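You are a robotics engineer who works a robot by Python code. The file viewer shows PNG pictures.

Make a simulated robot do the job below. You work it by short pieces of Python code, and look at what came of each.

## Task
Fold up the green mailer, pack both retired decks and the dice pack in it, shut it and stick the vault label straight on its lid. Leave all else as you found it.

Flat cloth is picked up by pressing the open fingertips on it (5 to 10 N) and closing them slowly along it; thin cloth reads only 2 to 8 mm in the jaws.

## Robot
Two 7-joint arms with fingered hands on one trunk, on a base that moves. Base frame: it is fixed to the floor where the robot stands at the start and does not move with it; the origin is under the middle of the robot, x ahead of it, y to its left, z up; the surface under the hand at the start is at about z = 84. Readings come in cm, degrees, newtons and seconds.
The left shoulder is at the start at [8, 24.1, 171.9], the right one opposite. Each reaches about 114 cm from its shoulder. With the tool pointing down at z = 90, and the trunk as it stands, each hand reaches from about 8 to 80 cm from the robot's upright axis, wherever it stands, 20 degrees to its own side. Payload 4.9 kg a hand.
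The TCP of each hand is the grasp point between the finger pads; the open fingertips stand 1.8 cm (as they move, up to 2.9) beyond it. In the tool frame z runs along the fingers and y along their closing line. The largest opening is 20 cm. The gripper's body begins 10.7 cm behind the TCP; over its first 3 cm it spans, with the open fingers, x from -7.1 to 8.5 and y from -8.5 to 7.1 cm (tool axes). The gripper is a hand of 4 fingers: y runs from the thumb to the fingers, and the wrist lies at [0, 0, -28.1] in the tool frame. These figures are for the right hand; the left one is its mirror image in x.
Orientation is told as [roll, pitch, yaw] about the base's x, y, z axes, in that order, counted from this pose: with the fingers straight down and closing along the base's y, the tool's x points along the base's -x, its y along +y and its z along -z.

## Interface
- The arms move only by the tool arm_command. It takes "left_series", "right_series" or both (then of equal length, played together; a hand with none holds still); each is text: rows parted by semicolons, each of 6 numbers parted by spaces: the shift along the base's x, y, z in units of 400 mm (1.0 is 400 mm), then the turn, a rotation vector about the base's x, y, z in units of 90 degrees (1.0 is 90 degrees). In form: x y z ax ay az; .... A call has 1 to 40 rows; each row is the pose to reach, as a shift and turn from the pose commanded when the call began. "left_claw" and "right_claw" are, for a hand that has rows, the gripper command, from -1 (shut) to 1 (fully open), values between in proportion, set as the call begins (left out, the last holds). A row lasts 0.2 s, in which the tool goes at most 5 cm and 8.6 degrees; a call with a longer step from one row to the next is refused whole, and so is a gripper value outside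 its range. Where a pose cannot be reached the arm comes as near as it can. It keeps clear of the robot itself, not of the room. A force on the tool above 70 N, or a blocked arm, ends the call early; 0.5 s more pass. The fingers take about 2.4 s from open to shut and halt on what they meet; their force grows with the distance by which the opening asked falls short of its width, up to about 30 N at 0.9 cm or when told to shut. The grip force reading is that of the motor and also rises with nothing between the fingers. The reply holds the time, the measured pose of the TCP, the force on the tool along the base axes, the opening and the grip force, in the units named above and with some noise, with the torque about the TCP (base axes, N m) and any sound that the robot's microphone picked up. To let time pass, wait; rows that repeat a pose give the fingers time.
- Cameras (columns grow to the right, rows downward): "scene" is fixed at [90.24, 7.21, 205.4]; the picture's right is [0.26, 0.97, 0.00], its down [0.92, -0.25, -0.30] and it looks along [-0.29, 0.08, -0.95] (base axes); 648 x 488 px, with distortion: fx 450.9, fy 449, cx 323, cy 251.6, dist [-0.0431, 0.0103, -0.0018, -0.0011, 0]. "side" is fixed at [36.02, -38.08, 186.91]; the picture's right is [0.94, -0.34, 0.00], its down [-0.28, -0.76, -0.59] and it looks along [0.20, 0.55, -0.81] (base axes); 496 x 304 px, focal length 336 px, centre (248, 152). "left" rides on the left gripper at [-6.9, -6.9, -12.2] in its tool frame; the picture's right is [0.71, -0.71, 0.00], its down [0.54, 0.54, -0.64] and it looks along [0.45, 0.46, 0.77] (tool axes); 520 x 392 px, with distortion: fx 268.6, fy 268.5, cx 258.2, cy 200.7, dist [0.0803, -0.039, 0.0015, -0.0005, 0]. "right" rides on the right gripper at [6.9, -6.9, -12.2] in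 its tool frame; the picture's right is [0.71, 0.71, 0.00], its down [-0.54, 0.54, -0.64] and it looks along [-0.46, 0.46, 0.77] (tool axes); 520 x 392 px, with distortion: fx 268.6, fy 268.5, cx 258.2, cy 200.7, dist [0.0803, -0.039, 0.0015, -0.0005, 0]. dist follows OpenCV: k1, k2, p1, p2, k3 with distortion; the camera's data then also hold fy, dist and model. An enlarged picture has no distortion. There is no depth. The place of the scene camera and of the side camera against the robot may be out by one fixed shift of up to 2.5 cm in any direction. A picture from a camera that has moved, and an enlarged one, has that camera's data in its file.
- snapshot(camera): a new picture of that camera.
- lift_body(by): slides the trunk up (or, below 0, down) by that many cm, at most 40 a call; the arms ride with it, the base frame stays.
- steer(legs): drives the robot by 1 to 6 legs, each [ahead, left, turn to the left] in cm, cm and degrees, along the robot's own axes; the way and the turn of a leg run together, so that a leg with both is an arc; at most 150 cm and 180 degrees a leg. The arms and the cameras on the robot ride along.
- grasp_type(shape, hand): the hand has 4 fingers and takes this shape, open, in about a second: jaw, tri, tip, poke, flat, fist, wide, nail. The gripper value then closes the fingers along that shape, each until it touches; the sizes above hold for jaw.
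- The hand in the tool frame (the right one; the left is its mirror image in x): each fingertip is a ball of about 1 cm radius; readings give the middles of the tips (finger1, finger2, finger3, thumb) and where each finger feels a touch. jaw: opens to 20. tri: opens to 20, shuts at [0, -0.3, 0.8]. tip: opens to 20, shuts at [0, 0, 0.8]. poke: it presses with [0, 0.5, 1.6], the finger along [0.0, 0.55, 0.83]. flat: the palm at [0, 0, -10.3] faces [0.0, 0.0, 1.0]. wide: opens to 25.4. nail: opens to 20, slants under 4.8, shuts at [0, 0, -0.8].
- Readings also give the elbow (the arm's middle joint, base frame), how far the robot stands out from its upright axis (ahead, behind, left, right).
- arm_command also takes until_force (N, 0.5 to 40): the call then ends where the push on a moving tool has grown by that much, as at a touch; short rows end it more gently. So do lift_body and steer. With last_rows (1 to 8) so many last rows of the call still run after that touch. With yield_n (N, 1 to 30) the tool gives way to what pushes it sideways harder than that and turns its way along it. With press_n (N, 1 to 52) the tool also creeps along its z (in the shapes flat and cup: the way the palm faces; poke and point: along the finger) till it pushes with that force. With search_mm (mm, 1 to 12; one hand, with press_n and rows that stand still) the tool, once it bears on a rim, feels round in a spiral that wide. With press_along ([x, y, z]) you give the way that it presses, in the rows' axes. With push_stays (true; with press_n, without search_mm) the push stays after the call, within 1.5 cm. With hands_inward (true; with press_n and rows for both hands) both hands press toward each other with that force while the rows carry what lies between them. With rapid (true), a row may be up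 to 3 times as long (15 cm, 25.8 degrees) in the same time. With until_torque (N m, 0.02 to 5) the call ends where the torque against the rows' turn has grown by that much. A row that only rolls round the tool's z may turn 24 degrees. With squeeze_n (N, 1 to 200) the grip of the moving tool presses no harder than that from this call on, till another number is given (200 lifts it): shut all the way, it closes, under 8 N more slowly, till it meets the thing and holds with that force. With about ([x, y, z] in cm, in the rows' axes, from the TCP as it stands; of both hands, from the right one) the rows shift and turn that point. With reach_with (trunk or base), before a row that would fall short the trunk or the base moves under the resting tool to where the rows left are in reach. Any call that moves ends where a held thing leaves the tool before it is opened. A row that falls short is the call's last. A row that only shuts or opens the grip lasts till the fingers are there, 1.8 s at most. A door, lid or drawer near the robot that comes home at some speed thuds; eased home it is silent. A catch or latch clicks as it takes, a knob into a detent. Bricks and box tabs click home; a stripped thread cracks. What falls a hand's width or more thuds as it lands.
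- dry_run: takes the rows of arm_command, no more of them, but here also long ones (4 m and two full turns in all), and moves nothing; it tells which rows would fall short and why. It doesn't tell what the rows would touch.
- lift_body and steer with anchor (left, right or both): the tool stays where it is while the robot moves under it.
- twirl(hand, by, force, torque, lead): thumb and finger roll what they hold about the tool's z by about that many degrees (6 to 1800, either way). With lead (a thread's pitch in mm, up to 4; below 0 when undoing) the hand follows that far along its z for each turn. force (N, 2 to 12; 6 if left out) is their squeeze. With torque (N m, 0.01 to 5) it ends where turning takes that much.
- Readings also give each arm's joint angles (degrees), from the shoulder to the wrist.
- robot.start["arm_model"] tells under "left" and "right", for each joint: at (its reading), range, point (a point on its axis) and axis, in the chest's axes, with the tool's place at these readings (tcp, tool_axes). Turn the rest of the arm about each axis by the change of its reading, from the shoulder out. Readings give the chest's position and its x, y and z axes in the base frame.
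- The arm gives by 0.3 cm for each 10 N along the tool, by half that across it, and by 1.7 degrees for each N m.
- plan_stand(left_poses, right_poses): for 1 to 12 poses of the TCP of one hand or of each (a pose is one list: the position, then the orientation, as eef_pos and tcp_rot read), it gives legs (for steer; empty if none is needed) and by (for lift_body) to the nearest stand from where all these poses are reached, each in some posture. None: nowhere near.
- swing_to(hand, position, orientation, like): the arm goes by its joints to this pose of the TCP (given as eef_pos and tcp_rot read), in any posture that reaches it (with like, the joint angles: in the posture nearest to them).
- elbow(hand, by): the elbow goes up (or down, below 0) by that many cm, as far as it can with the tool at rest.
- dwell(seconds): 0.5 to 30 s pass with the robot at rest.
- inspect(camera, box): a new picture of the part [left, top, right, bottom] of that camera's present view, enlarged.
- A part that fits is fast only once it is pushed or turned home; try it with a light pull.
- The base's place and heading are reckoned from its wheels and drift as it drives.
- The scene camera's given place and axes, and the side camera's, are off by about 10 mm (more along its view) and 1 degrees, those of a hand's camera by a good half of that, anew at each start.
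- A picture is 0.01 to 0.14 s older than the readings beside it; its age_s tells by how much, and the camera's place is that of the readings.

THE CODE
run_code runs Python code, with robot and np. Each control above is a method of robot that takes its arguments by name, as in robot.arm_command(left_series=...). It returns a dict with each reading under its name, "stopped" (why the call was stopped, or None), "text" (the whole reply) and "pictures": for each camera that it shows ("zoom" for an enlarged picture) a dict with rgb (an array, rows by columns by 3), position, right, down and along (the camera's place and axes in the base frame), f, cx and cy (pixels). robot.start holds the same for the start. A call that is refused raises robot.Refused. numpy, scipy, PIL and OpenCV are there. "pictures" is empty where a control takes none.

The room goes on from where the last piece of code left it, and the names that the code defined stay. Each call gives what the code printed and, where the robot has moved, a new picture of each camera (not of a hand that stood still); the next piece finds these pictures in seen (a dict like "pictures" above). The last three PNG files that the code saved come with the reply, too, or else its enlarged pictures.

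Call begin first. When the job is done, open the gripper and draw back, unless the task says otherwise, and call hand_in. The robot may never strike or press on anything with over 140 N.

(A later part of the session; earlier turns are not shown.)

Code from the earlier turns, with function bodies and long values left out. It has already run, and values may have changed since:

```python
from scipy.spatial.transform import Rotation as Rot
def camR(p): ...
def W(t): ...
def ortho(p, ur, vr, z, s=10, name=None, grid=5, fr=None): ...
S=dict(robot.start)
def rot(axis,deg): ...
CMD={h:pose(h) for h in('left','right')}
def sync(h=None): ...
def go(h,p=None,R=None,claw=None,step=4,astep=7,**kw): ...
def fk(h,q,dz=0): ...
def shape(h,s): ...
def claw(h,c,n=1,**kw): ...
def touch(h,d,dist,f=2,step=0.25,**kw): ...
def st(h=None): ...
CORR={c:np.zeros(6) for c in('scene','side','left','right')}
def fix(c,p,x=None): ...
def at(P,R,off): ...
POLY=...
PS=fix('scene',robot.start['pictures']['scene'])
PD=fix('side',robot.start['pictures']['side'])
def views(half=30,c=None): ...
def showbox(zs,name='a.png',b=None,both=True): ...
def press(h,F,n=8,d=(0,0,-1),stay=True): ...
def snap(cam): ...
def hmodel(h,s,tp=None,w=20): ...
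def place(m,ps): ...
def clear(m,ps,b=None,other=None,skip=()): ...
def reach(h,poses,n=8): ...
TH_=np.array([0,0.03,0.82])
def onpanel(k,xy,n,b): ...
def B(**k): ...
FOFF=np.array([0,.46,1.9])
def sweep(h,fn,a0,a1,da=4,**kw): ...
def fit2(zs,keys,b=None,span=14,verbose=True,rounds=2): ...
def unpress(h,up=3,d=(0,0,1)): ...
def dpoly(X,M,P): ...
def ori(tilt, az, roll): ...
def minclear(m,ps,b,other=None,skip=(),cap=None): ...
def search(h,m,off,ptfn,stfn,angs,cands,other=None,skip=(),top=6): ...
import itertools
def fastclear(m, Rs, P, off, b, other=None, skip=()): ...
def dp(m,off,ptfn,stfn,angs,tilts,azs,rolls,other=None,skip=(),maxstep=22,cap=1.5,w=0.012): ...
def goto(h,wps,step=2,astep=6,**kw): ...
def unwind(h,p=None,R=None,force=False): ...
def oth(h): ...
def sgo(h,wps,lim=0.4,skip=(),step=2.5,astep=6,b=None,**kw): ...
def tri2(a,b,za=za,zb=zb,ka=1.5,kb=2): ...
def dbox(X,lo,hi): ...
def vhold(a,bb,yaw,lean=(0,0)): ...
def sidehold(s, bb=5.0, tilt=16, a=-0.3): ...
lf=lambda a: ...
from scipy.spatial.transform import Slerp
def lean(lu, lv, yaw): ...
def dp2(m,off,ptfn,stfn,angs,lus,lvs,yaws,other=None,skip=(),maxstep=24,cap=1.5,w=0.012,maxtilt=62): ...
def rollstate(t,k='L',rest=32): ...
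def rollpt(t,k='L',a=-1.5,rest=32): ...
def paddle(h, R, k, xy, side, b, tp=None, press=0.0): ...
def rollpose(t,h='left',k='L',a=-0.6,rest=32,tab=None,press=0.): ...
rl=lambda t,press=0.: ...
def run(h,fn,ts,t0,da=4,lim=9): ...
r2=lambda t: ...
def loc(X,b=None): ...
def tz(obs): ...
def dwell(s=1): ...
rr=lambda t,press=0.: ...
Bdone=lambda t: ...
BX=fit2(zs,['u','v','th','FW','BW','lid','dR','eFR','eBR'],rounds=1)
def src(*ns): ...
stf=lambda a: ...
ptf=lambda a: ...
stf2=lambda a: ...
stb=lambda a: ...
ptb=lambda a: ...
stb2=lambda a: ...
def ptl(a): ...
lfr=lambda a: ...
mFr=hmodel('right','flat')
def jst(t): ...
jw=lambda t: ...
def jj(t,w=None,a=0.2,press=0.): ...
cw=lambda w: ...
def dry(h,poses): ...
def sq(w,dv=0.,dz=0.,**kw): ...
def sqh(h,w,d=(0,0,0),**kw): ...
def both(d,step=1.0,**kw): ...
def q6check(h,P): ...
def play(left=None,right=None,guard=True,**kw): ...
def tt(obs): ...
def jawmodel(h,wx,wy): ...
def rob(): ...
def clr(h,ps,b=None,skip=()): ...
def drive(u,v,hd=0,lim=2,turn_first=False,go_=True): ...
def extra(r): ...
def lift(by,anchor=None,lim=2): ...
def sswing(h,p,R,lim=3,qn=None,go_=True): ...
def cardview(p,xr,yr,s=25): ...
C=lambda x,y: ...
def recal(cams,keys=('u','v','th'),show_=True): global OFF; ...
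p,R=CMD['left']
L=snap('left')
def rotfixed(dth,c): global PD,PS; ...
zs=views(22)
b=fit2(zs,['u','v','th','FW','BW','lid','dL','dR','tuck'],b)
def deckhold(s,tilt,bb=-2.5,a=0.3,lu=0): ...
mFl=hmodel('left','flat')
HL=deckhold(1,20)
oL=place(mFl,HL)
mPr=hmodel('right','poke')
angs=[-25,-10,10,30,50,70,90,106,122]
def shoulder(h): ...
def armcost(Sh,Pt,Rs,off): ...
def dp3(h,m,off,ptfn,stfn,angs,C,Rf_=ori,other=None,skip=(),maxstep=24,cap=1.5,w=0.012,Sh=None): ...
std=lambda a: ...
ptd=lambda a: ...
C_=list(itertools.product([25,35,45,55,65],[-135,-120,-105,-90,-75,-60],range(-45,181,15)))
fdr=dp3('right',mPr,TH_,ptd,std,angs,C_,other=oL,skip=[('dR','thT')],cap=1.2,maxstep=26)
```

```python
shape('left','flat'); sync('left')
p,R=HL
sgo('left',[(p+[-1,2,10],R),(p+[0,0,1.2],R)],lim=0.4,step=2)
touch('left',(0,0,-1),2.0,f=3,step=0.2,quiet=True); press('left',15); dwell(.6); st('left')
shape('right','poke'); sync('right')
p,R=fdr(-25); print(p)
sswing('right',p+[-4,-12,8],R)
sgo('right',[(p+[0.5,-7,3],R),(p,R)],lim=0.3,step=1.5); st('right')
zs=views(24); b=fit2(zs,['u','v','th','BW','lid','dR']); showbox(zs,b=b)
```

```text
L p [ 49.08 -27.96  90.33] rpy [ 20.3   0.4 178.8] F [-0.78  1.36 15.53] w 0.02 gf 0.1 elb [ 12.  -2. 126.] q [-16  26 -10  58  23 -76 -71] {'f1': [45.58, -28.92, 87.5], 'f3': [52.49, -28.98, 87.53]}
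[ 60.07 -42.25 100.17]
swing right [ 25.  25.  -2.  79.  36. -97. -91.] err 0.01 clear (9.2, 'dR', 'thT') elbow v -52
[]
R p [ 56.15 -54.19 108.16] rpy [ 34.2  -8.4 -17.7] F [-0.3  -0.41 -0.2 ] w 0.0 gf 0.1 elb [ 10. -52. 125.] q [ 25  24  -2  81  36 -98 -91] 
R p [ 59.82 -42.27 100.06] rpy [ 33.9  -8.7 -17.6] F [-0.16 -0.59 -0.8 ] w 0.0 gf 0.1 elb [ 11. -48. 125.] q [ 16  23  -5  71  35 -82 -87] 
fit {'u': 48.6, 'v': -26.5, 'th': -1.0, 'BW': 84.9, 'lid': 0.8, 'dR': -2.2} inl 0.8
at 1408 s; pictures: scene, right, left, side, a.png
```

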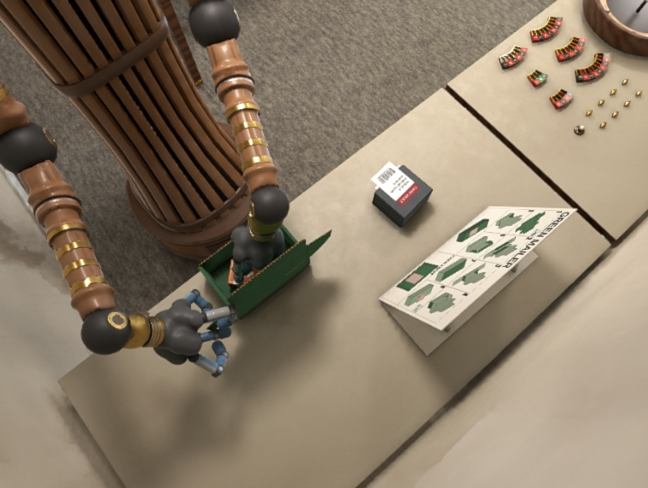

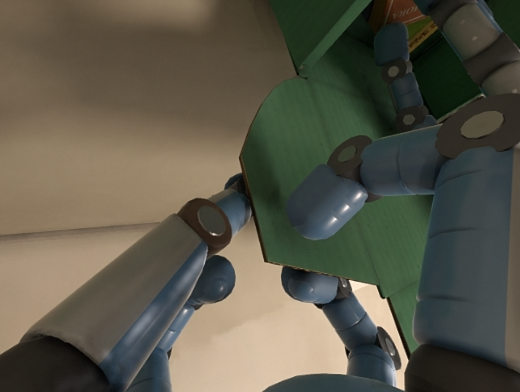

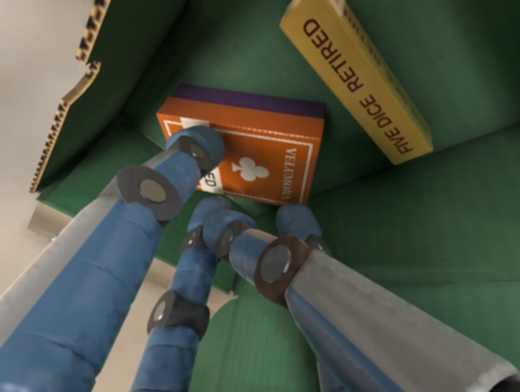

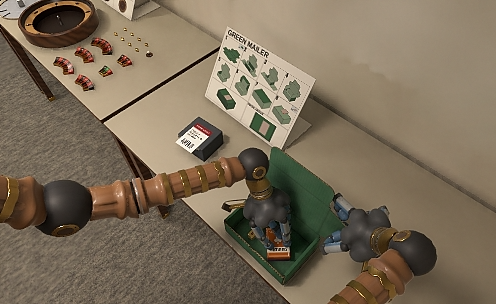

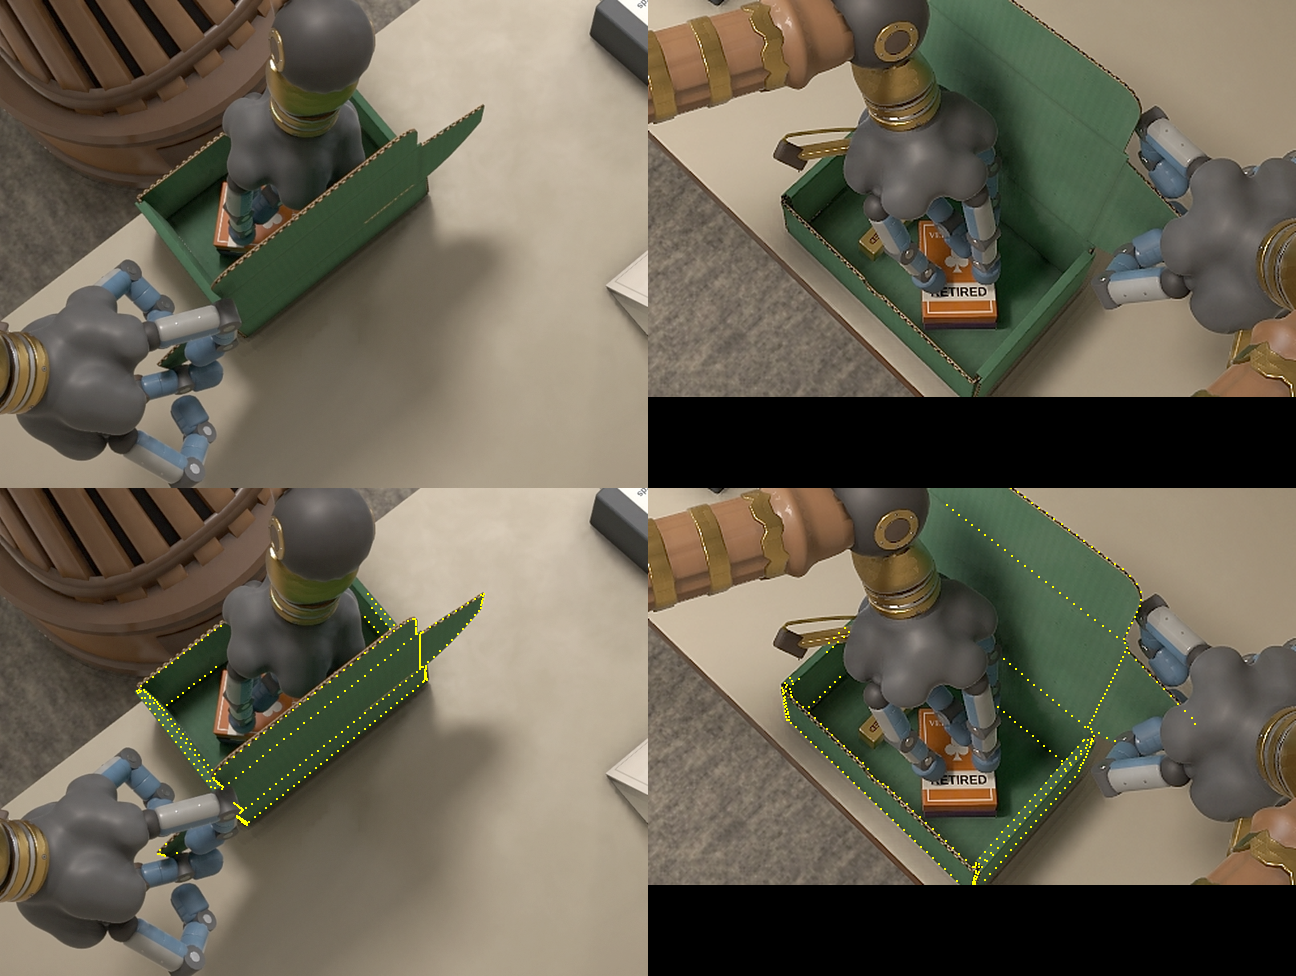

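```python
t=run('right',fdr,[-5,15,35,55,80,100],-25,da=4,lim=6); st('right')
zs=views(24); b=fit2(zs,['BW','lid','dR'],B(BW=88,dR=t)); showbox(zs,b=b)
```

```text
-5 [0.58 0.05 2.05] 2.13 {'f2': [56.73, -40.11, 105.58]} [-0.34  2.02 16.59]
15 [1.84 0.25 0.64] 1.96 {'th': [54.7, -42.64, 99.64]} [-0.1   0.99 14.88]
35 [ 2.46 -0.62 -0.6 ] 2.61 {'th': [52.92, -41.96, 99.61]} [-0.64  0.05 15.22]
55 [ 1.23 -1.55 -0.57] 2.06 {'th': [51.5, -40.6, 99.31]} [ 0.6  -0.31 14.3 ]
80 [ 0.96 -1.45 -0.12] 1.74 {'th': [50.52, -38.46, 99.19]} [-0.2   1.58 16.79]
100 [-0.04 -1.6   0.25] 1.62 {'th': [51.05, -36.33, 99.26]} [-0.04  1.17 14.34]
R p [ 50.14 -37.88 100.26] rpy [ 54.  -12.6  -6. ] F [-0.04 -1.6   0.25] w 0.0 gf 0.0 elb [  4. -48. 122.] q [  18   15    0   73   55  -91 -108] {'th': [51.05, -36.33, 99.26]}
fit {'BW': 87.0, 'lid': 3.7, 'dR': 102.1} inl 0.85
at 1422 s; pictures: scene, right, side, a.png
```

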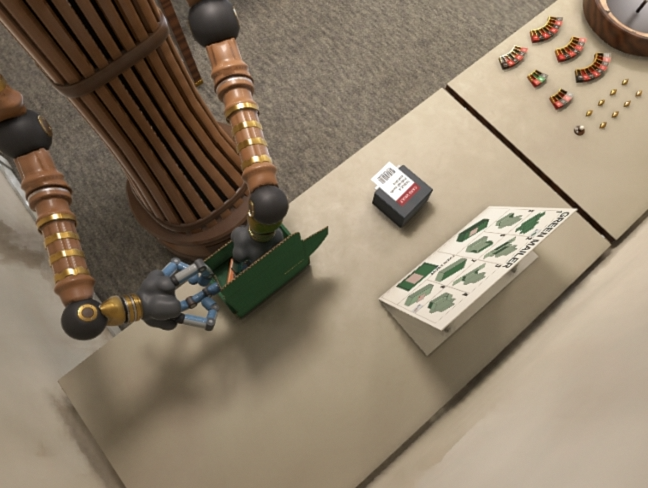

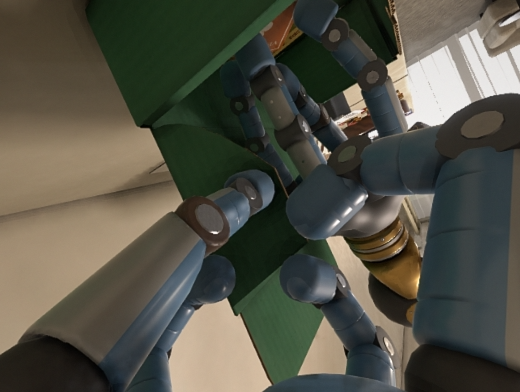

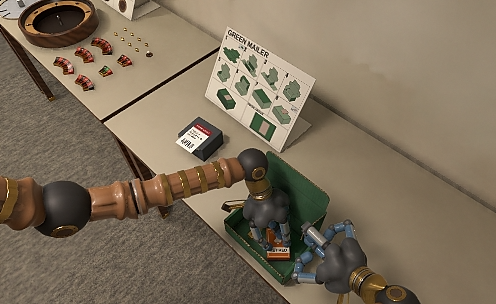

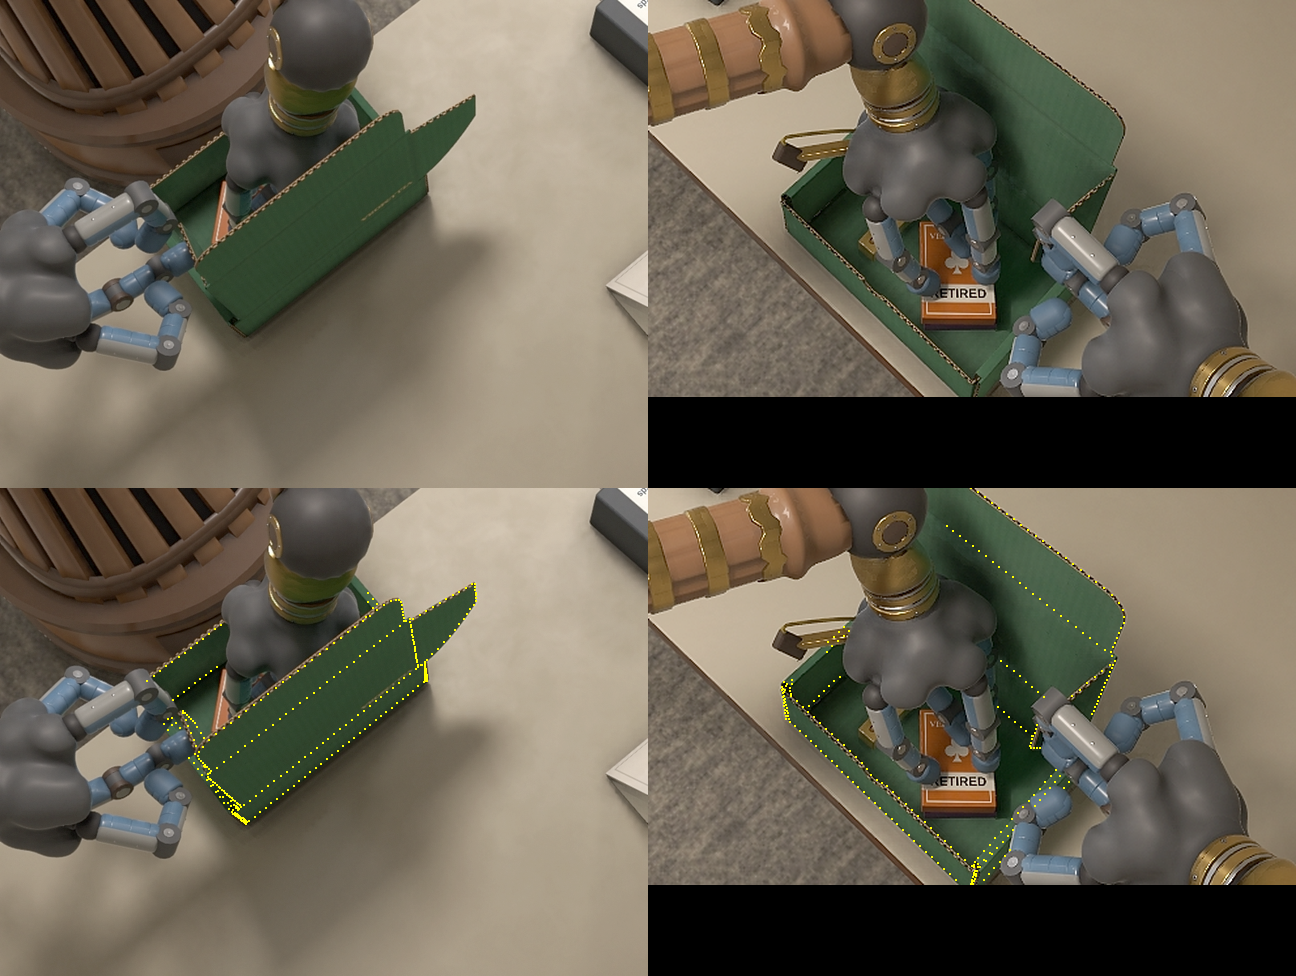

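```python
t=run('right',fdr,[116],100,da=4,lim=6)
zs=views(24); b=fit2(zs,['BW','lid','dR'],B(BW=87,lid=3,dR=t+2))
sweep('right',fdr,t,75,da=5); p,R=CMD['right']; go('right',p+[-1,-4,0],step=1.5)
zs=views(24); R_=snap('right'); b=fit2(zs+[R_],['BW','lid','dR'],B(BW=86,lid=2,dR=82)); showbox(zs,b=b)
```

```text
116 [-0.16 -1.41 -0.07] 1.42 {'th': [51.62, -34.86, 99.16]} [ 0.05  1.08 13.66]
fit {'BW': 86.8, 'lid': 1.0, 'dR': 116.5} inl 0.81
fit {'BW': 86.6, 'lid': 0.6, 'dR': 81.1} inl 0.77
at 1428 s; pictures: scene, right, left, side, a.png
```

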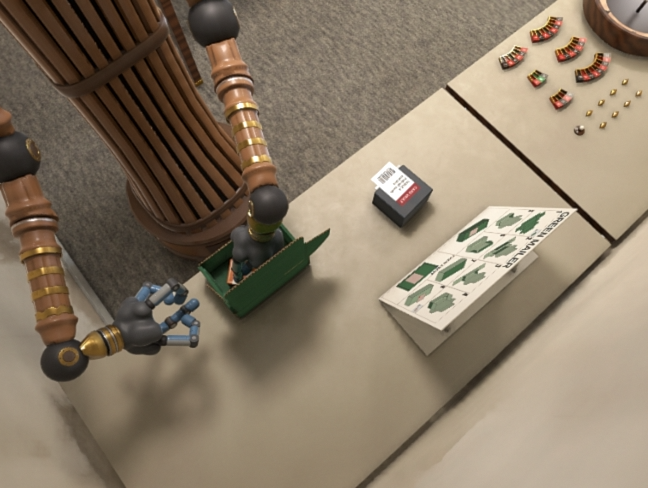

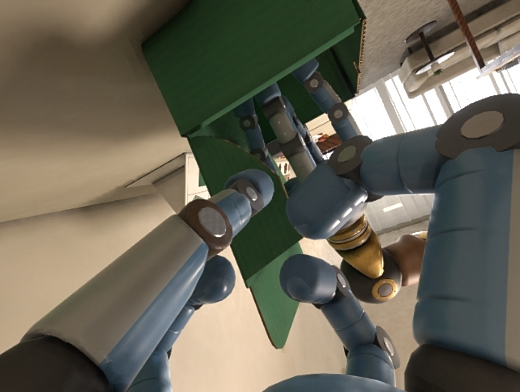

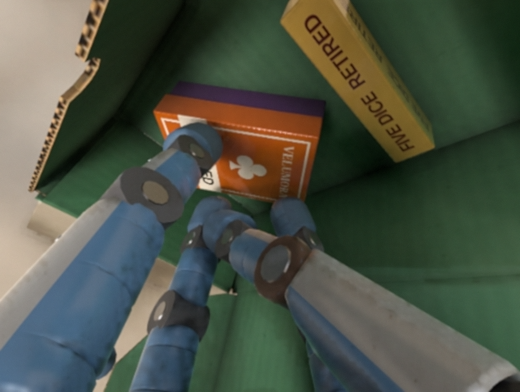

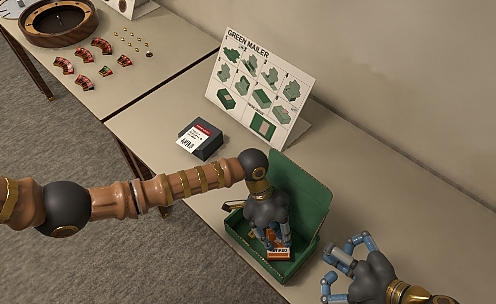

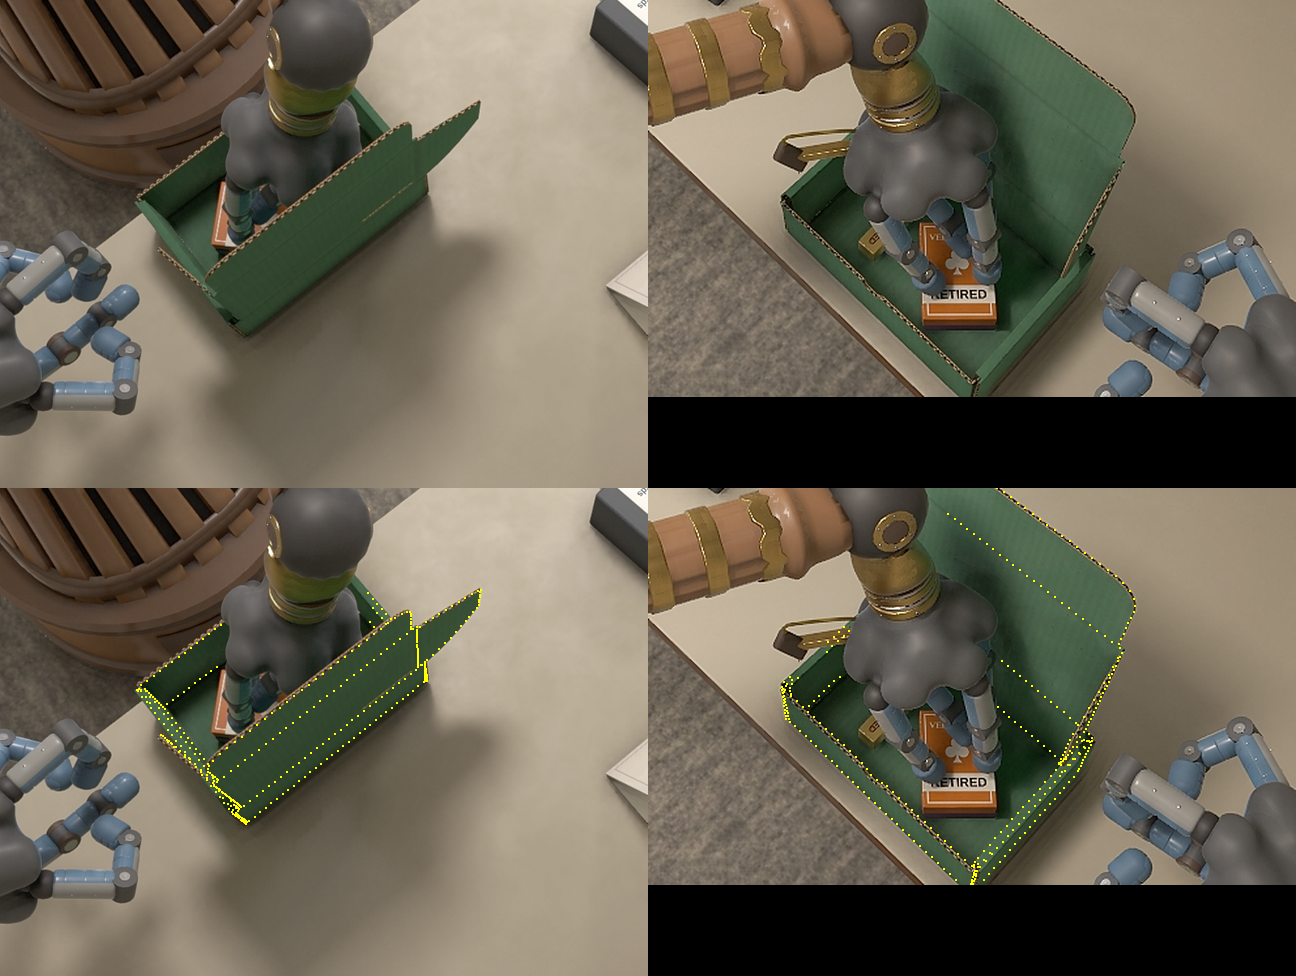

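```python
go('right',*fdr(75),step=1.5)
t=run('right',fdr,[124],75,da=4,lim=6)
zs=views(24); b=fit2(zs,['BW','lid','dR'],B(BW=87,lid=1,dR=t))
sweep('right',fdr,t,78,da=5); p,R=CMD['right']; go('right',p+[-1,-4,0],step=1.5)
zs=views(16,c=(54,-34,98)); b=fit2(zs,['BW','lid','dR'],B(BW=86,lid=1,dR=86)); showbox(zs,b=b)
```

```text
124 [-0.88 -1.17  0.37] 1.51 {'th': [51.7, -34.17, 99.18]} [-0.12  0.96 14.13]
fit {'BW': 87.0, 'lid': -0.8, 'dR': 121.8} inl 0.77
fit {'BW': 86.6, 'lid': -0.6, 'dR': 86.0} inl 0.71
at 1436 s; pictures: scene, side, a.png
```

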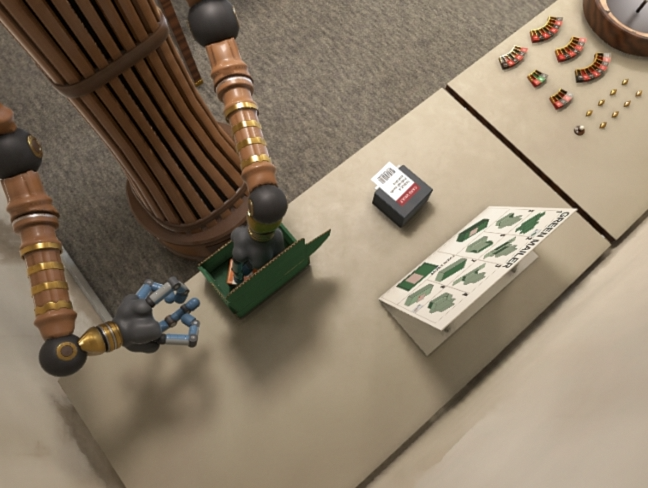

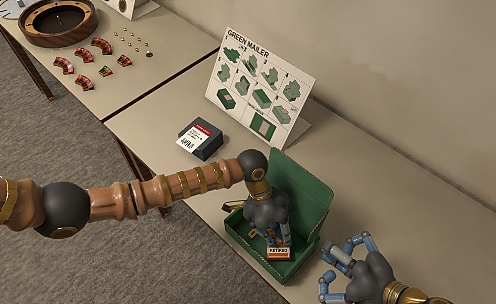

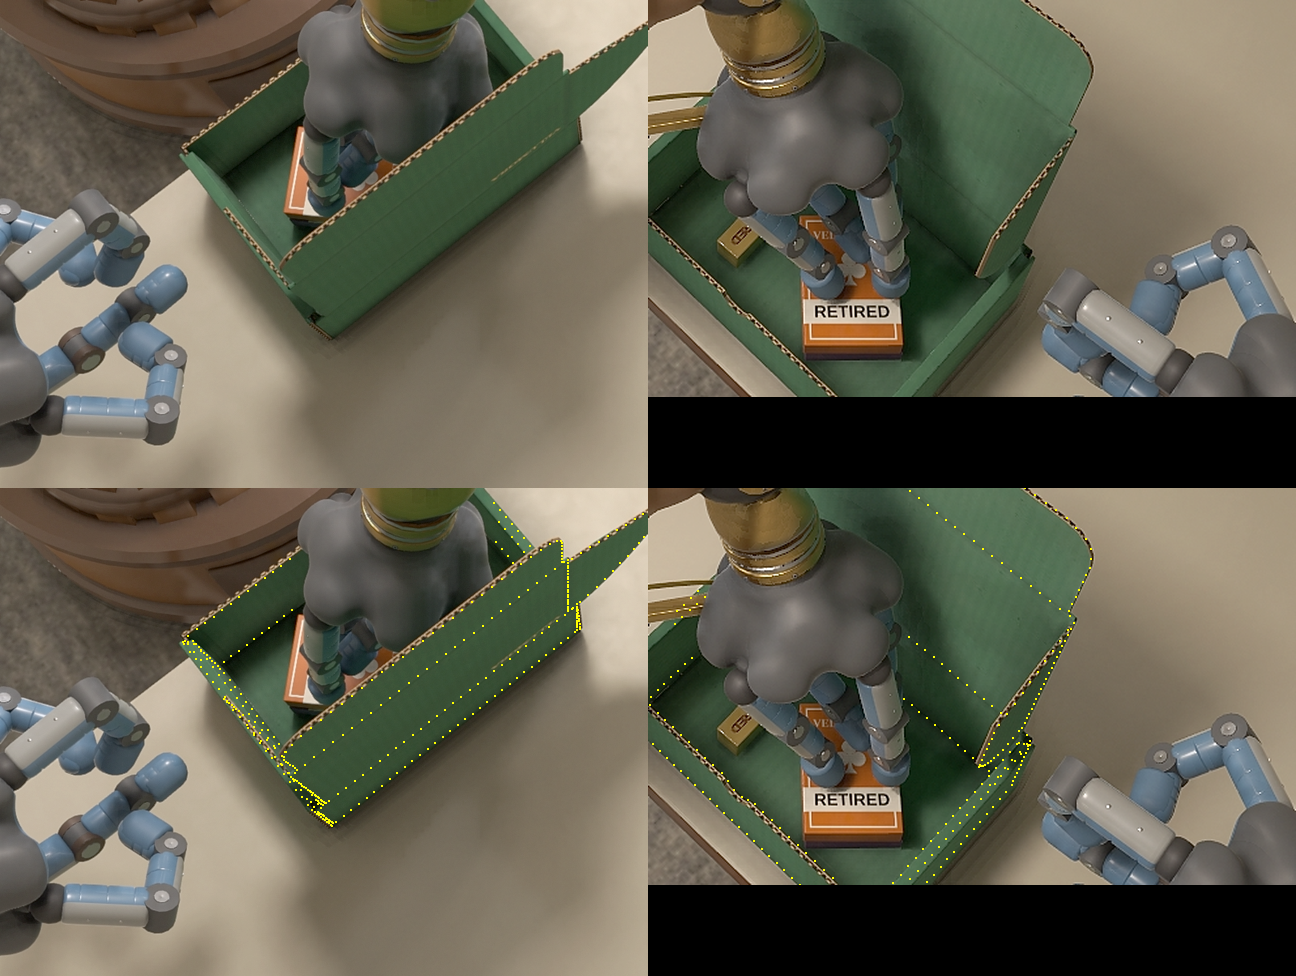

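```python
BX.update(BW=b['BW'],lid=b['lid'],dR=b['dR'])
go('right',CMD['right'][0]+[-5,-6,4],step=2)
unpress('left',up=2); p,R=CMD['left']
sgo('left',[(p+[-1.5,2.5,8],R),(np.array([44,-8,104.]),R),(np.array([46,0,106.]),ori(35,115,0))],lim=0.3)
shape('left','poke'); shape('right','flat'); sync()
HR=deckhold(-1,1,bb=-1.8); mFr=hmodel('right','flat')
print({k:v for k,v in clear(mFr,HR,BX).items() if v[0]<3}); print({k:v for k,v in clear(mFr,HR,B(BW=89,dL=123)).items() if v[0]<3})
p,R=HR
sgo('right',[(np.array([40,-40,102.]),ori(20,-110,0)),(np.array([43,p[1],99.]),R),(p+[-0.5,0,8],R),(p+[0,0,1.2],R)],lim=0.4,step=2)
touch('right',(0,0,-1),2.0,f=3,step=0.2,quiet=True); press('right',15); dwell(.6); st()
stl=lambda a:B(BW=np.interp(a,[-20,5,122],[86.5,89,87.5]),dL=max(a,-2),lid=0)
ptl_=lambda a:onpanel('dL',(5.6,-7.6),-1.13,dict(stl(a),dL=a)); print([ptl_(a).round(1) for a in(-25,0,90,122)])
mPl=hmodel('left','poke'); oR=oth('right')
C_=list(itertools.product([25,35,45,55,65],[135,120,105,90,75,60],range(-180,46,15)))
angs=[-25,-10,10,30,50,70,90,106,124]
fdl=dp3('left',mPl,TH_,ptl_,stl,angs,C_,other=oR,skip=[('dL','thT')],cap=1.2,maxstep=26)
reach('left',[fdl(a) for a in angs],9)
```

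```text
Traceback (most recent call last):
  File "code166", line 2, in <module>
    go('right',CMD['right'][0]+[-5,-6,4],step=2)
    ~~^^^^^^^^^^^^^^^^^^^^^^^^^^^^^^^^^^^^^^^^^^
  File "code8", line 70, in go
    return play(**k,**kw)
  File "code137", line 14, in play
    if w_>107 and w_>abs(S[h+'_joint angles'][5])+1: raise Halt('%s wrist would bend to %.0f: raise the trunk or tilt the tool'%(h,w_))
                                                     ^^^^^^^^^^^^^^^^^^^^^^^^^^^^^^^^^^^^^^^^^^^^^^^^^^^^^^^^^^^^^^^^^^^^^^^^^^^^^^^^^^
Halt: right wrist would bend to 110: raise the trunk or tilt the tool
at 1436 s; pictures: none, as the robot has not moved
```

```python
unpress('left',up=2); p,R=CMD['left']
sgo('left',[(p+[-1.5,2.5,8],R)],lim=0.3)
lift(5,anchor='both')
sgo('left',[(np.array([44,-8,103.]),R),(np.array([48,0,104.]),ori(35,115,0))],lim=0.3)
sgo('right',[(np.array([46,-48,102.]),ori(35,-110,0))])
shape('left','poke'); shape('right','flat'); sync()
HR=deckhold(-1,1,bb=-1.8); mFr=hmodel('right','flat')
print({k:v for k,v in clear(mFr,HR,BX).items() if v[0]<3}); print({k:v for k,v in clear(mFr,HR,B(BW=89,dL=123)).items() if v[0]<3})
p,R=HR
sgo('right',[(np.array([40,-42,101.]),ori(15,-110,0)),(np.array([41,p[1],99.]),R),(p+[-0.5,0,8],R),(p+[0,0,1.2],R)],lim=0.4,step=2)
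touch('right',(0,0,-1),2.0,f=3,step=0.2,quiet=True); press('right',15); dwell(.6); st()
stl=lambda a:B(BW=np.interp(a,[-20,5,122],[86.5,89,87.5]),dL=max(a,-2),lid=0)
ptl_=lambda a:onpanel('dL',(5.6,-7.6),-1.13,dict(stl(a),dL=a)); print([ptl_(a).round(1) for a in(-25,0,90,122)])
mPl=hmodel('left','poke'); oR=oth('left')
C_=list(itertools.product([25,35,45,55,65],[135,120,105,90,75,60],range(-180,46,15)))
angs=[-25,-10,10,30,50,70,90,106,124]
fdl=dp3('left',mPl,TH_,ptl_,stl,angs,C_,other=oR,skip=[('dL','thT')],cap=1.2,maxstep=26)
reach('left',[fdl(a) for a in angs],9)
```

```text
chest 168.88 []
{'FW': (2.7, 'f1m'), 'BW': (2.4, 'f3m'), 'lid': (1.2, 'palm'), 'tuck': (2.2, 'palm'), 'dR': (1.4, 'palm')}
{'FW': (2.7, 'f1m'), 'BW': (2.1, 'f3m'), 'lid': (0.4, 'palm'), 'tuck': (1.5, 'palm'), 'dL': (2.1, 'palm'), 'dR': (1.2, 'palm')}
L p [ 48.02   0.19 103.85] rpy [  35.1    0.  -155.2] F [-0.04 -0.27 -0.26] w 0.01 gf 0.0 elb [  0.   7. 125.] q [  6   9   4  89  33 -89 -74] 
R p [ 48.76 -28.63  90.57] rpy [ 1.   0.  -1.3] F [-1.59 -0.93 13.83] w 0.01 gf 0.1 elb [ 10. -41. 129.] q [  0  22 -20  61   8 -81 -70] {'f1': [45.31, -28.47, 87.75], 'f2': [49.18, -24.7, 87.96], 'f3': [52.26, -28.79, 87.64]}
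[array([ 60.7, -11.5,  99.5]), array([ 58. , -10.5,  99.7]), array([ 51.3, -14.8, 100. ]), array([ 51.6, -17.9, 100. ])]
-25 (35, 120, 15) (0.5, 'dL', 'f1T')
-10 (35, 90, 0) (0.5, 'dL', 'thd')
10 (45, 90, 15) (0.2, 'dL', 'thd')
30 (45, 90, 15) (0.4, 'dL', 'f2T')
50 (55, 90, 15) (0.7, 'dL', 'thd')
70 (55, 90, 15) (0.8, 'dL', 'thd')
90 (55, 90, 15) (0.8, 'dL', 'thd')
106 (55, 105, 15) (0.8, 'dL', 'thd')
124 (55, 105, 15) (0.7, 'dL', 'thd')
left (row,err,q4,q6,q7,col,elbow v) [(0, np.float64(0.0), 61, -70, -81, 37, 3), (1, np.float64(0.0), 41, -82, -100, 44, 4), (2, np.float64(0.0), 40, -85, -121, 44, 5), (3, np.float64(0.0), 48, -87, -118, 42, 5), (4, np.float64(0.0), 42, -88, -124, 42, 6), (5, np.float64(0.0), 48, -88, -122, 40, 5), (6, np.float64(0.0), 50, -87, -120, 39, 5), (7, np.float64(0.0), 66, -75, -105, 33, 4), (8, np.float64(0.0), 65, -73, -104, 33, 4)]
at 1459 s; pictures: scene, right, left, side
```

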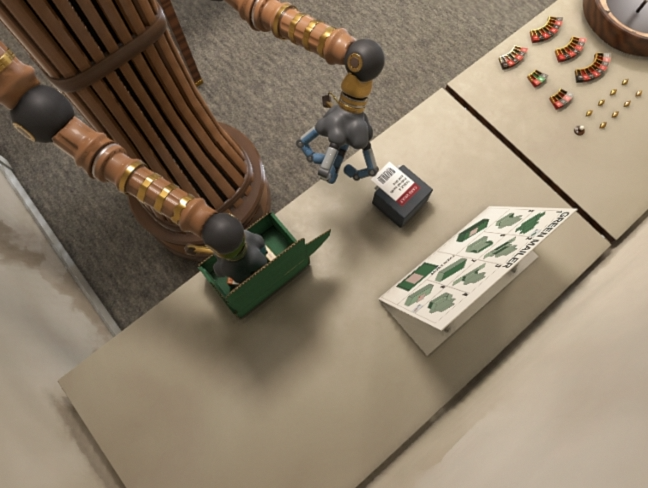

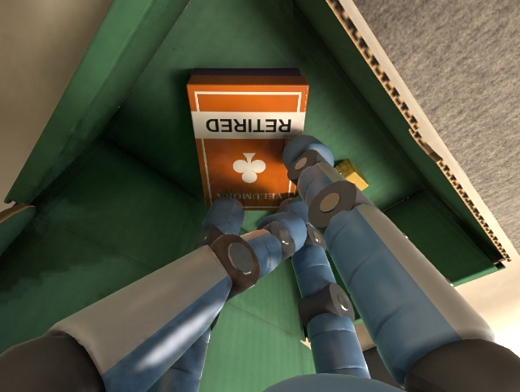

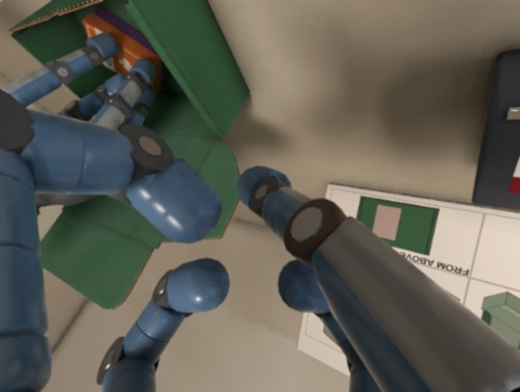

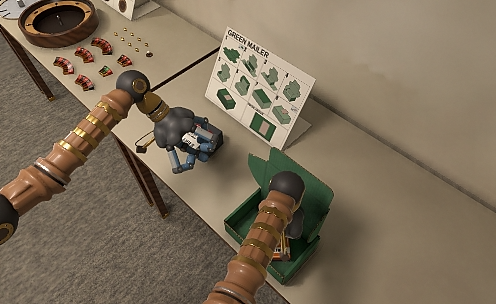

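```python
p,R=fdl(-25)
sgo('left',[(p+[-3,11,5],R),(p+[0.5,7,3],R),(p,R)],lim=0.3,step=1.5)
t=run('left',fdl,[-5,20,50,80,105,122],-25,da=4,lim=6); st('left')
zs=views(18,c=(54,-20,98)); b=fit2(zs,['BW','lid','dL'],B(BW=87,dL=t))
sweep('left',fdl,t,78,da=5); p,R=CMD['left']; go('left',p+[-1,4,0],step=1.5)
zs=views(18,c=(54,-20,98)); b=fit2(zs,['BW','lid','dL'],B(BW=86,lid=1,dL=86)); showbox(zs,b=b)
```

```text
-5 [0.37 0.85 0.63] 1.12 {'f2': [57.65, -13.22, 105.62]} [ 0.75  0.53 14.5 ]
20 [ 1.8  -0.11 -0.17] 1.81 {'th': [55.21, -10.48, 99.76]} [-0.82 -1.4  15.44]
50 [ 1.16  1.75 -0.14] 2.11 {'th': [52.72, -12.23, 99.21]} [-0.62 -1.08 15.81]
80 [ 0.91  1.83 -0.18] 2.05 {'th': [50.68, -14.59, 99.9]} [ 0.11 -2.01 15.58]
105 [-0.17  1.86  0.07] 1.87 {'th': [51.75, -16.89, 99.86]} [ 1.05  0.66 14.13]
122 [-0.48  1.77  0.14] 1.84 {'th': [52.53, -18.51, 99.51]} [ 1.42  0.76 14.04]
L p [ 51.47 -17.09 100.56] rpy [  53.8   12.1 -173.9] F [-0.48  1.77  0.14] w 0.01 gf 0.1 elb [  5.   5. 127.] q [  -3   15    3   68   55  -74 -103] {'th': [52.53, -18.51, 99.51]}
fit {'BW': 88.3, 'lid': -0.0, 'dL': 109.2} inl 0.76
fit {'BW': 88.5, 'lid': -0.4, 'dL': 84.5} inl 0.78
at 1482 s; pictures: scene, left, side, a.png
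```

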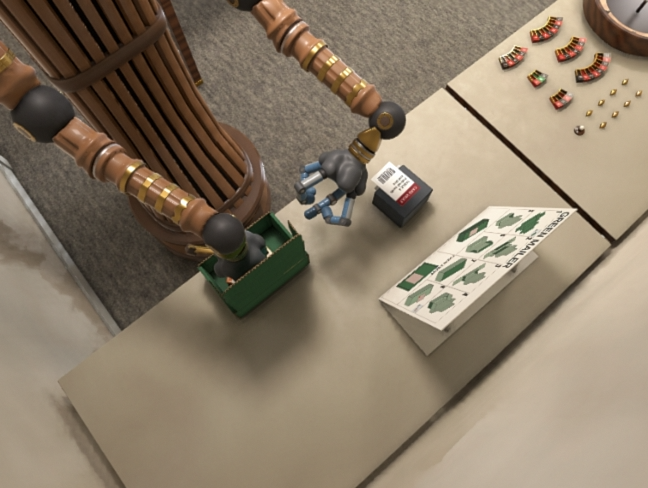

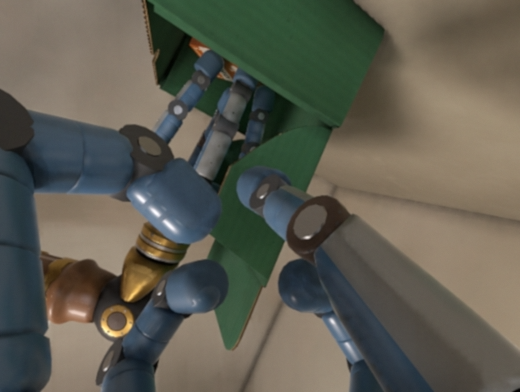

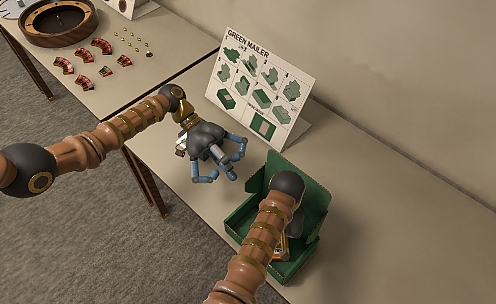

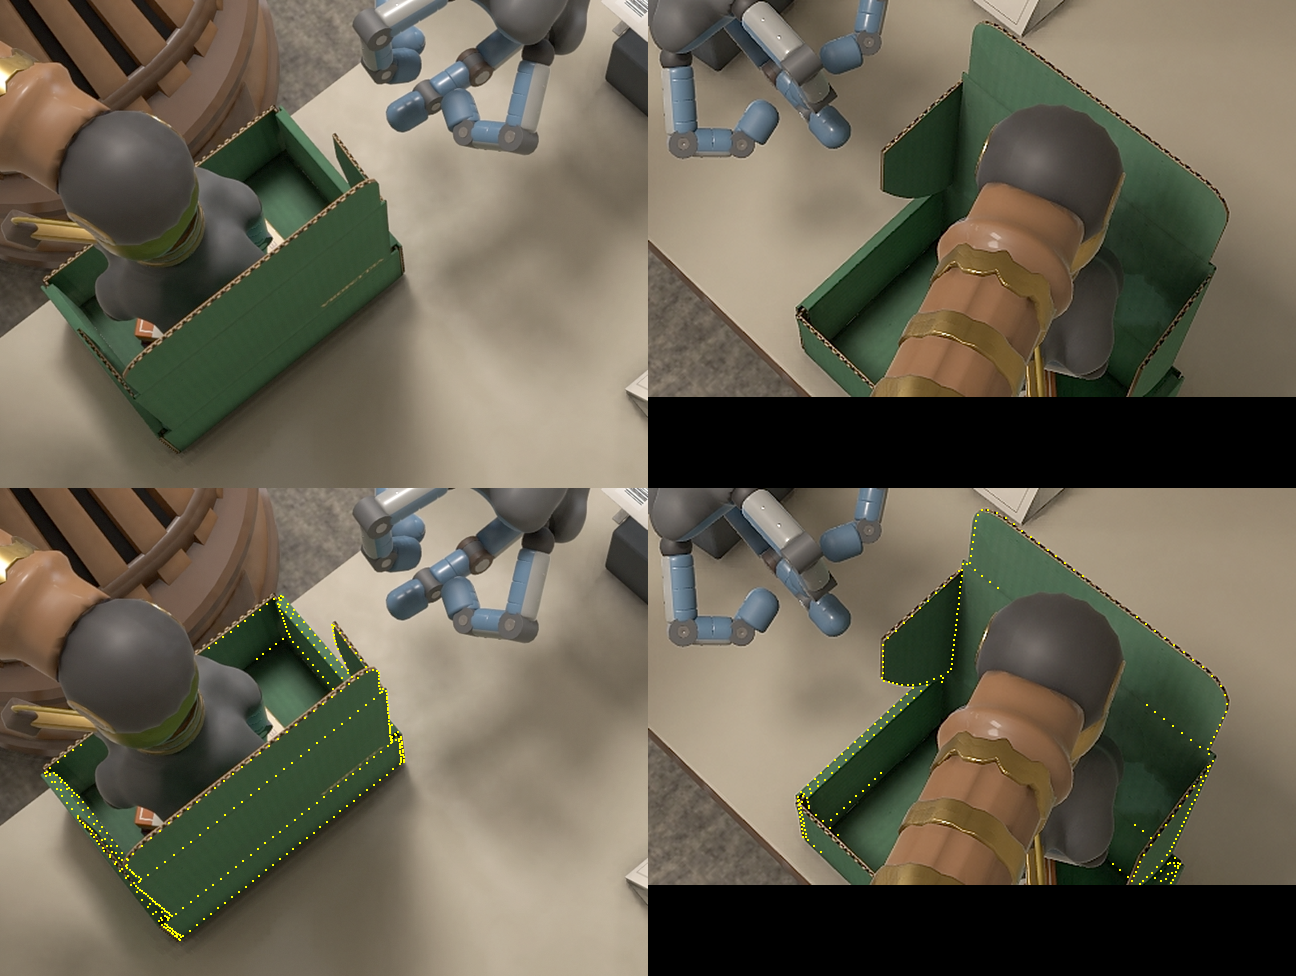

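```python
go('left',*fdl(78),step=1.5)
t=run('left',fdl,[124.5],78,da=4,lim=6)
sweep('left',fdl,t,78,da=5); p,R=CMD['left']; go('left',p+[-2,5,0],step=1.5)
unpress('right',up=2); p,R=CMD['right']
sgo('right',[(p+[-0.7,0,7],R),(p+[-8,0,10],R),(p+[-14,-4,10],R)],lim=0.3)
zs=views(20,c=(53,-26,97)); b=fit2(zs,['u','v','th','FW','BW','lid','dL','dR','tuck'],B(BW=88,dL=86)); showbox(zs,b=b); BX.update(b)
def fst(t): return B(BW=np.interp(t,[0,15,60],[BX['BW'],89,87]),lid=np.interp(t,[0,15,60],[BX['lid'],3,6]),tuck=max(t,0))
def fork(t,bb=-1.5,gap=0.,rel=1.5,up=0.):
    s_=fst(t); phi=s_['BW']-90+s_['lid']+t
    P=onpanel('tuck',(1.13*np.tan(np.radians(max(t,0)/2))+up,bb),1.13+gap,s_)
    return at(P,rot('z',BX['th'])@ori(phi+rel,180,45),TH_)
def wallhold(s=1,a=-4,tilt=38,bb=11.85):
    P=onpanel('base',(a,s*bb),0,BX); P[2]=92.5+1.0
    return at(P,rot('z',BX['th'])@ori(tilt,s*90,180),TH_)
WH=wallhold(); oL=place(mPl,WH); print({k:v for k,v in clear(mPl,WH,BX).items() if v[0]<3})
for t_,kw in((0,dict(gap=.5,rel=-11,up=9)),(0,dict(gap=.5,rel=-11,up=4)),(0,dict(gap=.5,rel=-11)),(0,{}),(25,{}),(50,{}),(75,{}),(90,{}),(102,{})):
    ps=fork(t_,**kw); print(t_,ps[0].round(1),{k:v for k,v in clear(mPr,ps,fst(t_),oL,[('tuck','thT'),('tuck','f1T'),('tuck','f2T'),('lid','thT')]).items() if v[0]<1.5 or(k=='hand' and v[0]<5)})
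```

```text
124.5 [-1.08  1.22  0.72] 1.79 {'th': [52.51, -18.81, 99.27]} [ 0.83 -0.66 14.51]
fit {'u': 48.5, 'v': -26.5, 'th': -1.1, 'FW': 88.0, 'BW': 87.9, 'lid': -0.7, 'dL': 90.3, 'dR': 86.7, 'tuck': -0.6} inl 0.86
{'FW': (2.9, 'thT'), 'eFL': (0.6, 'thT'), 'dL': (2.7, 'f1d'), 'oL': (0.1, 'thT'), 'sL': (0.1, 'thT'), 'iL': (0.3, 'thT')}
0 [ 55.9 -28.1 116.8] {}
0 [ 55.7 -28.1 111.8] {'tuck': (0.6, 'thd')}
0 [ 55.5 -28.1 107.8] {'lid': (0.8, 'thd'), 'tuck': (0.6, 'thd')}
0 [ 55.8 -28.1 107.8] {'lid': (0.5, 'thd'), 'tuck': (0.3, 'thd')}
25 [ 54.1 -28.1 107.3] {'lid': (0.6, 'thd'), 'tuck': (0.3, 'thd')}
50 [ 53.8 -28.1 106.8] {'lid': (0.7, 'thd'), 'tuck': (0.3, 'thd')}
75 [ 53.7 -28.1 106.1] {'lid': (0.8, 'thd'), 'tuck': (0.3, 'thd'), 'hand': (4.1, 'cam')}
90 [ 53.7 -28.1 105.6] {'lid': (0.7, 'thd'), 'tuck': (0.3, 'thd'), 'hand': (3.3, 'cam')}
102 [ 53.8 -28.1 105.2] {'lid': (0.6, 'thd'), 'tuck': (0.3, 'thd'), 'hand': (2.4, 'cam')}
at 1494 s; pictures: scene, right, left, side, a.png
```

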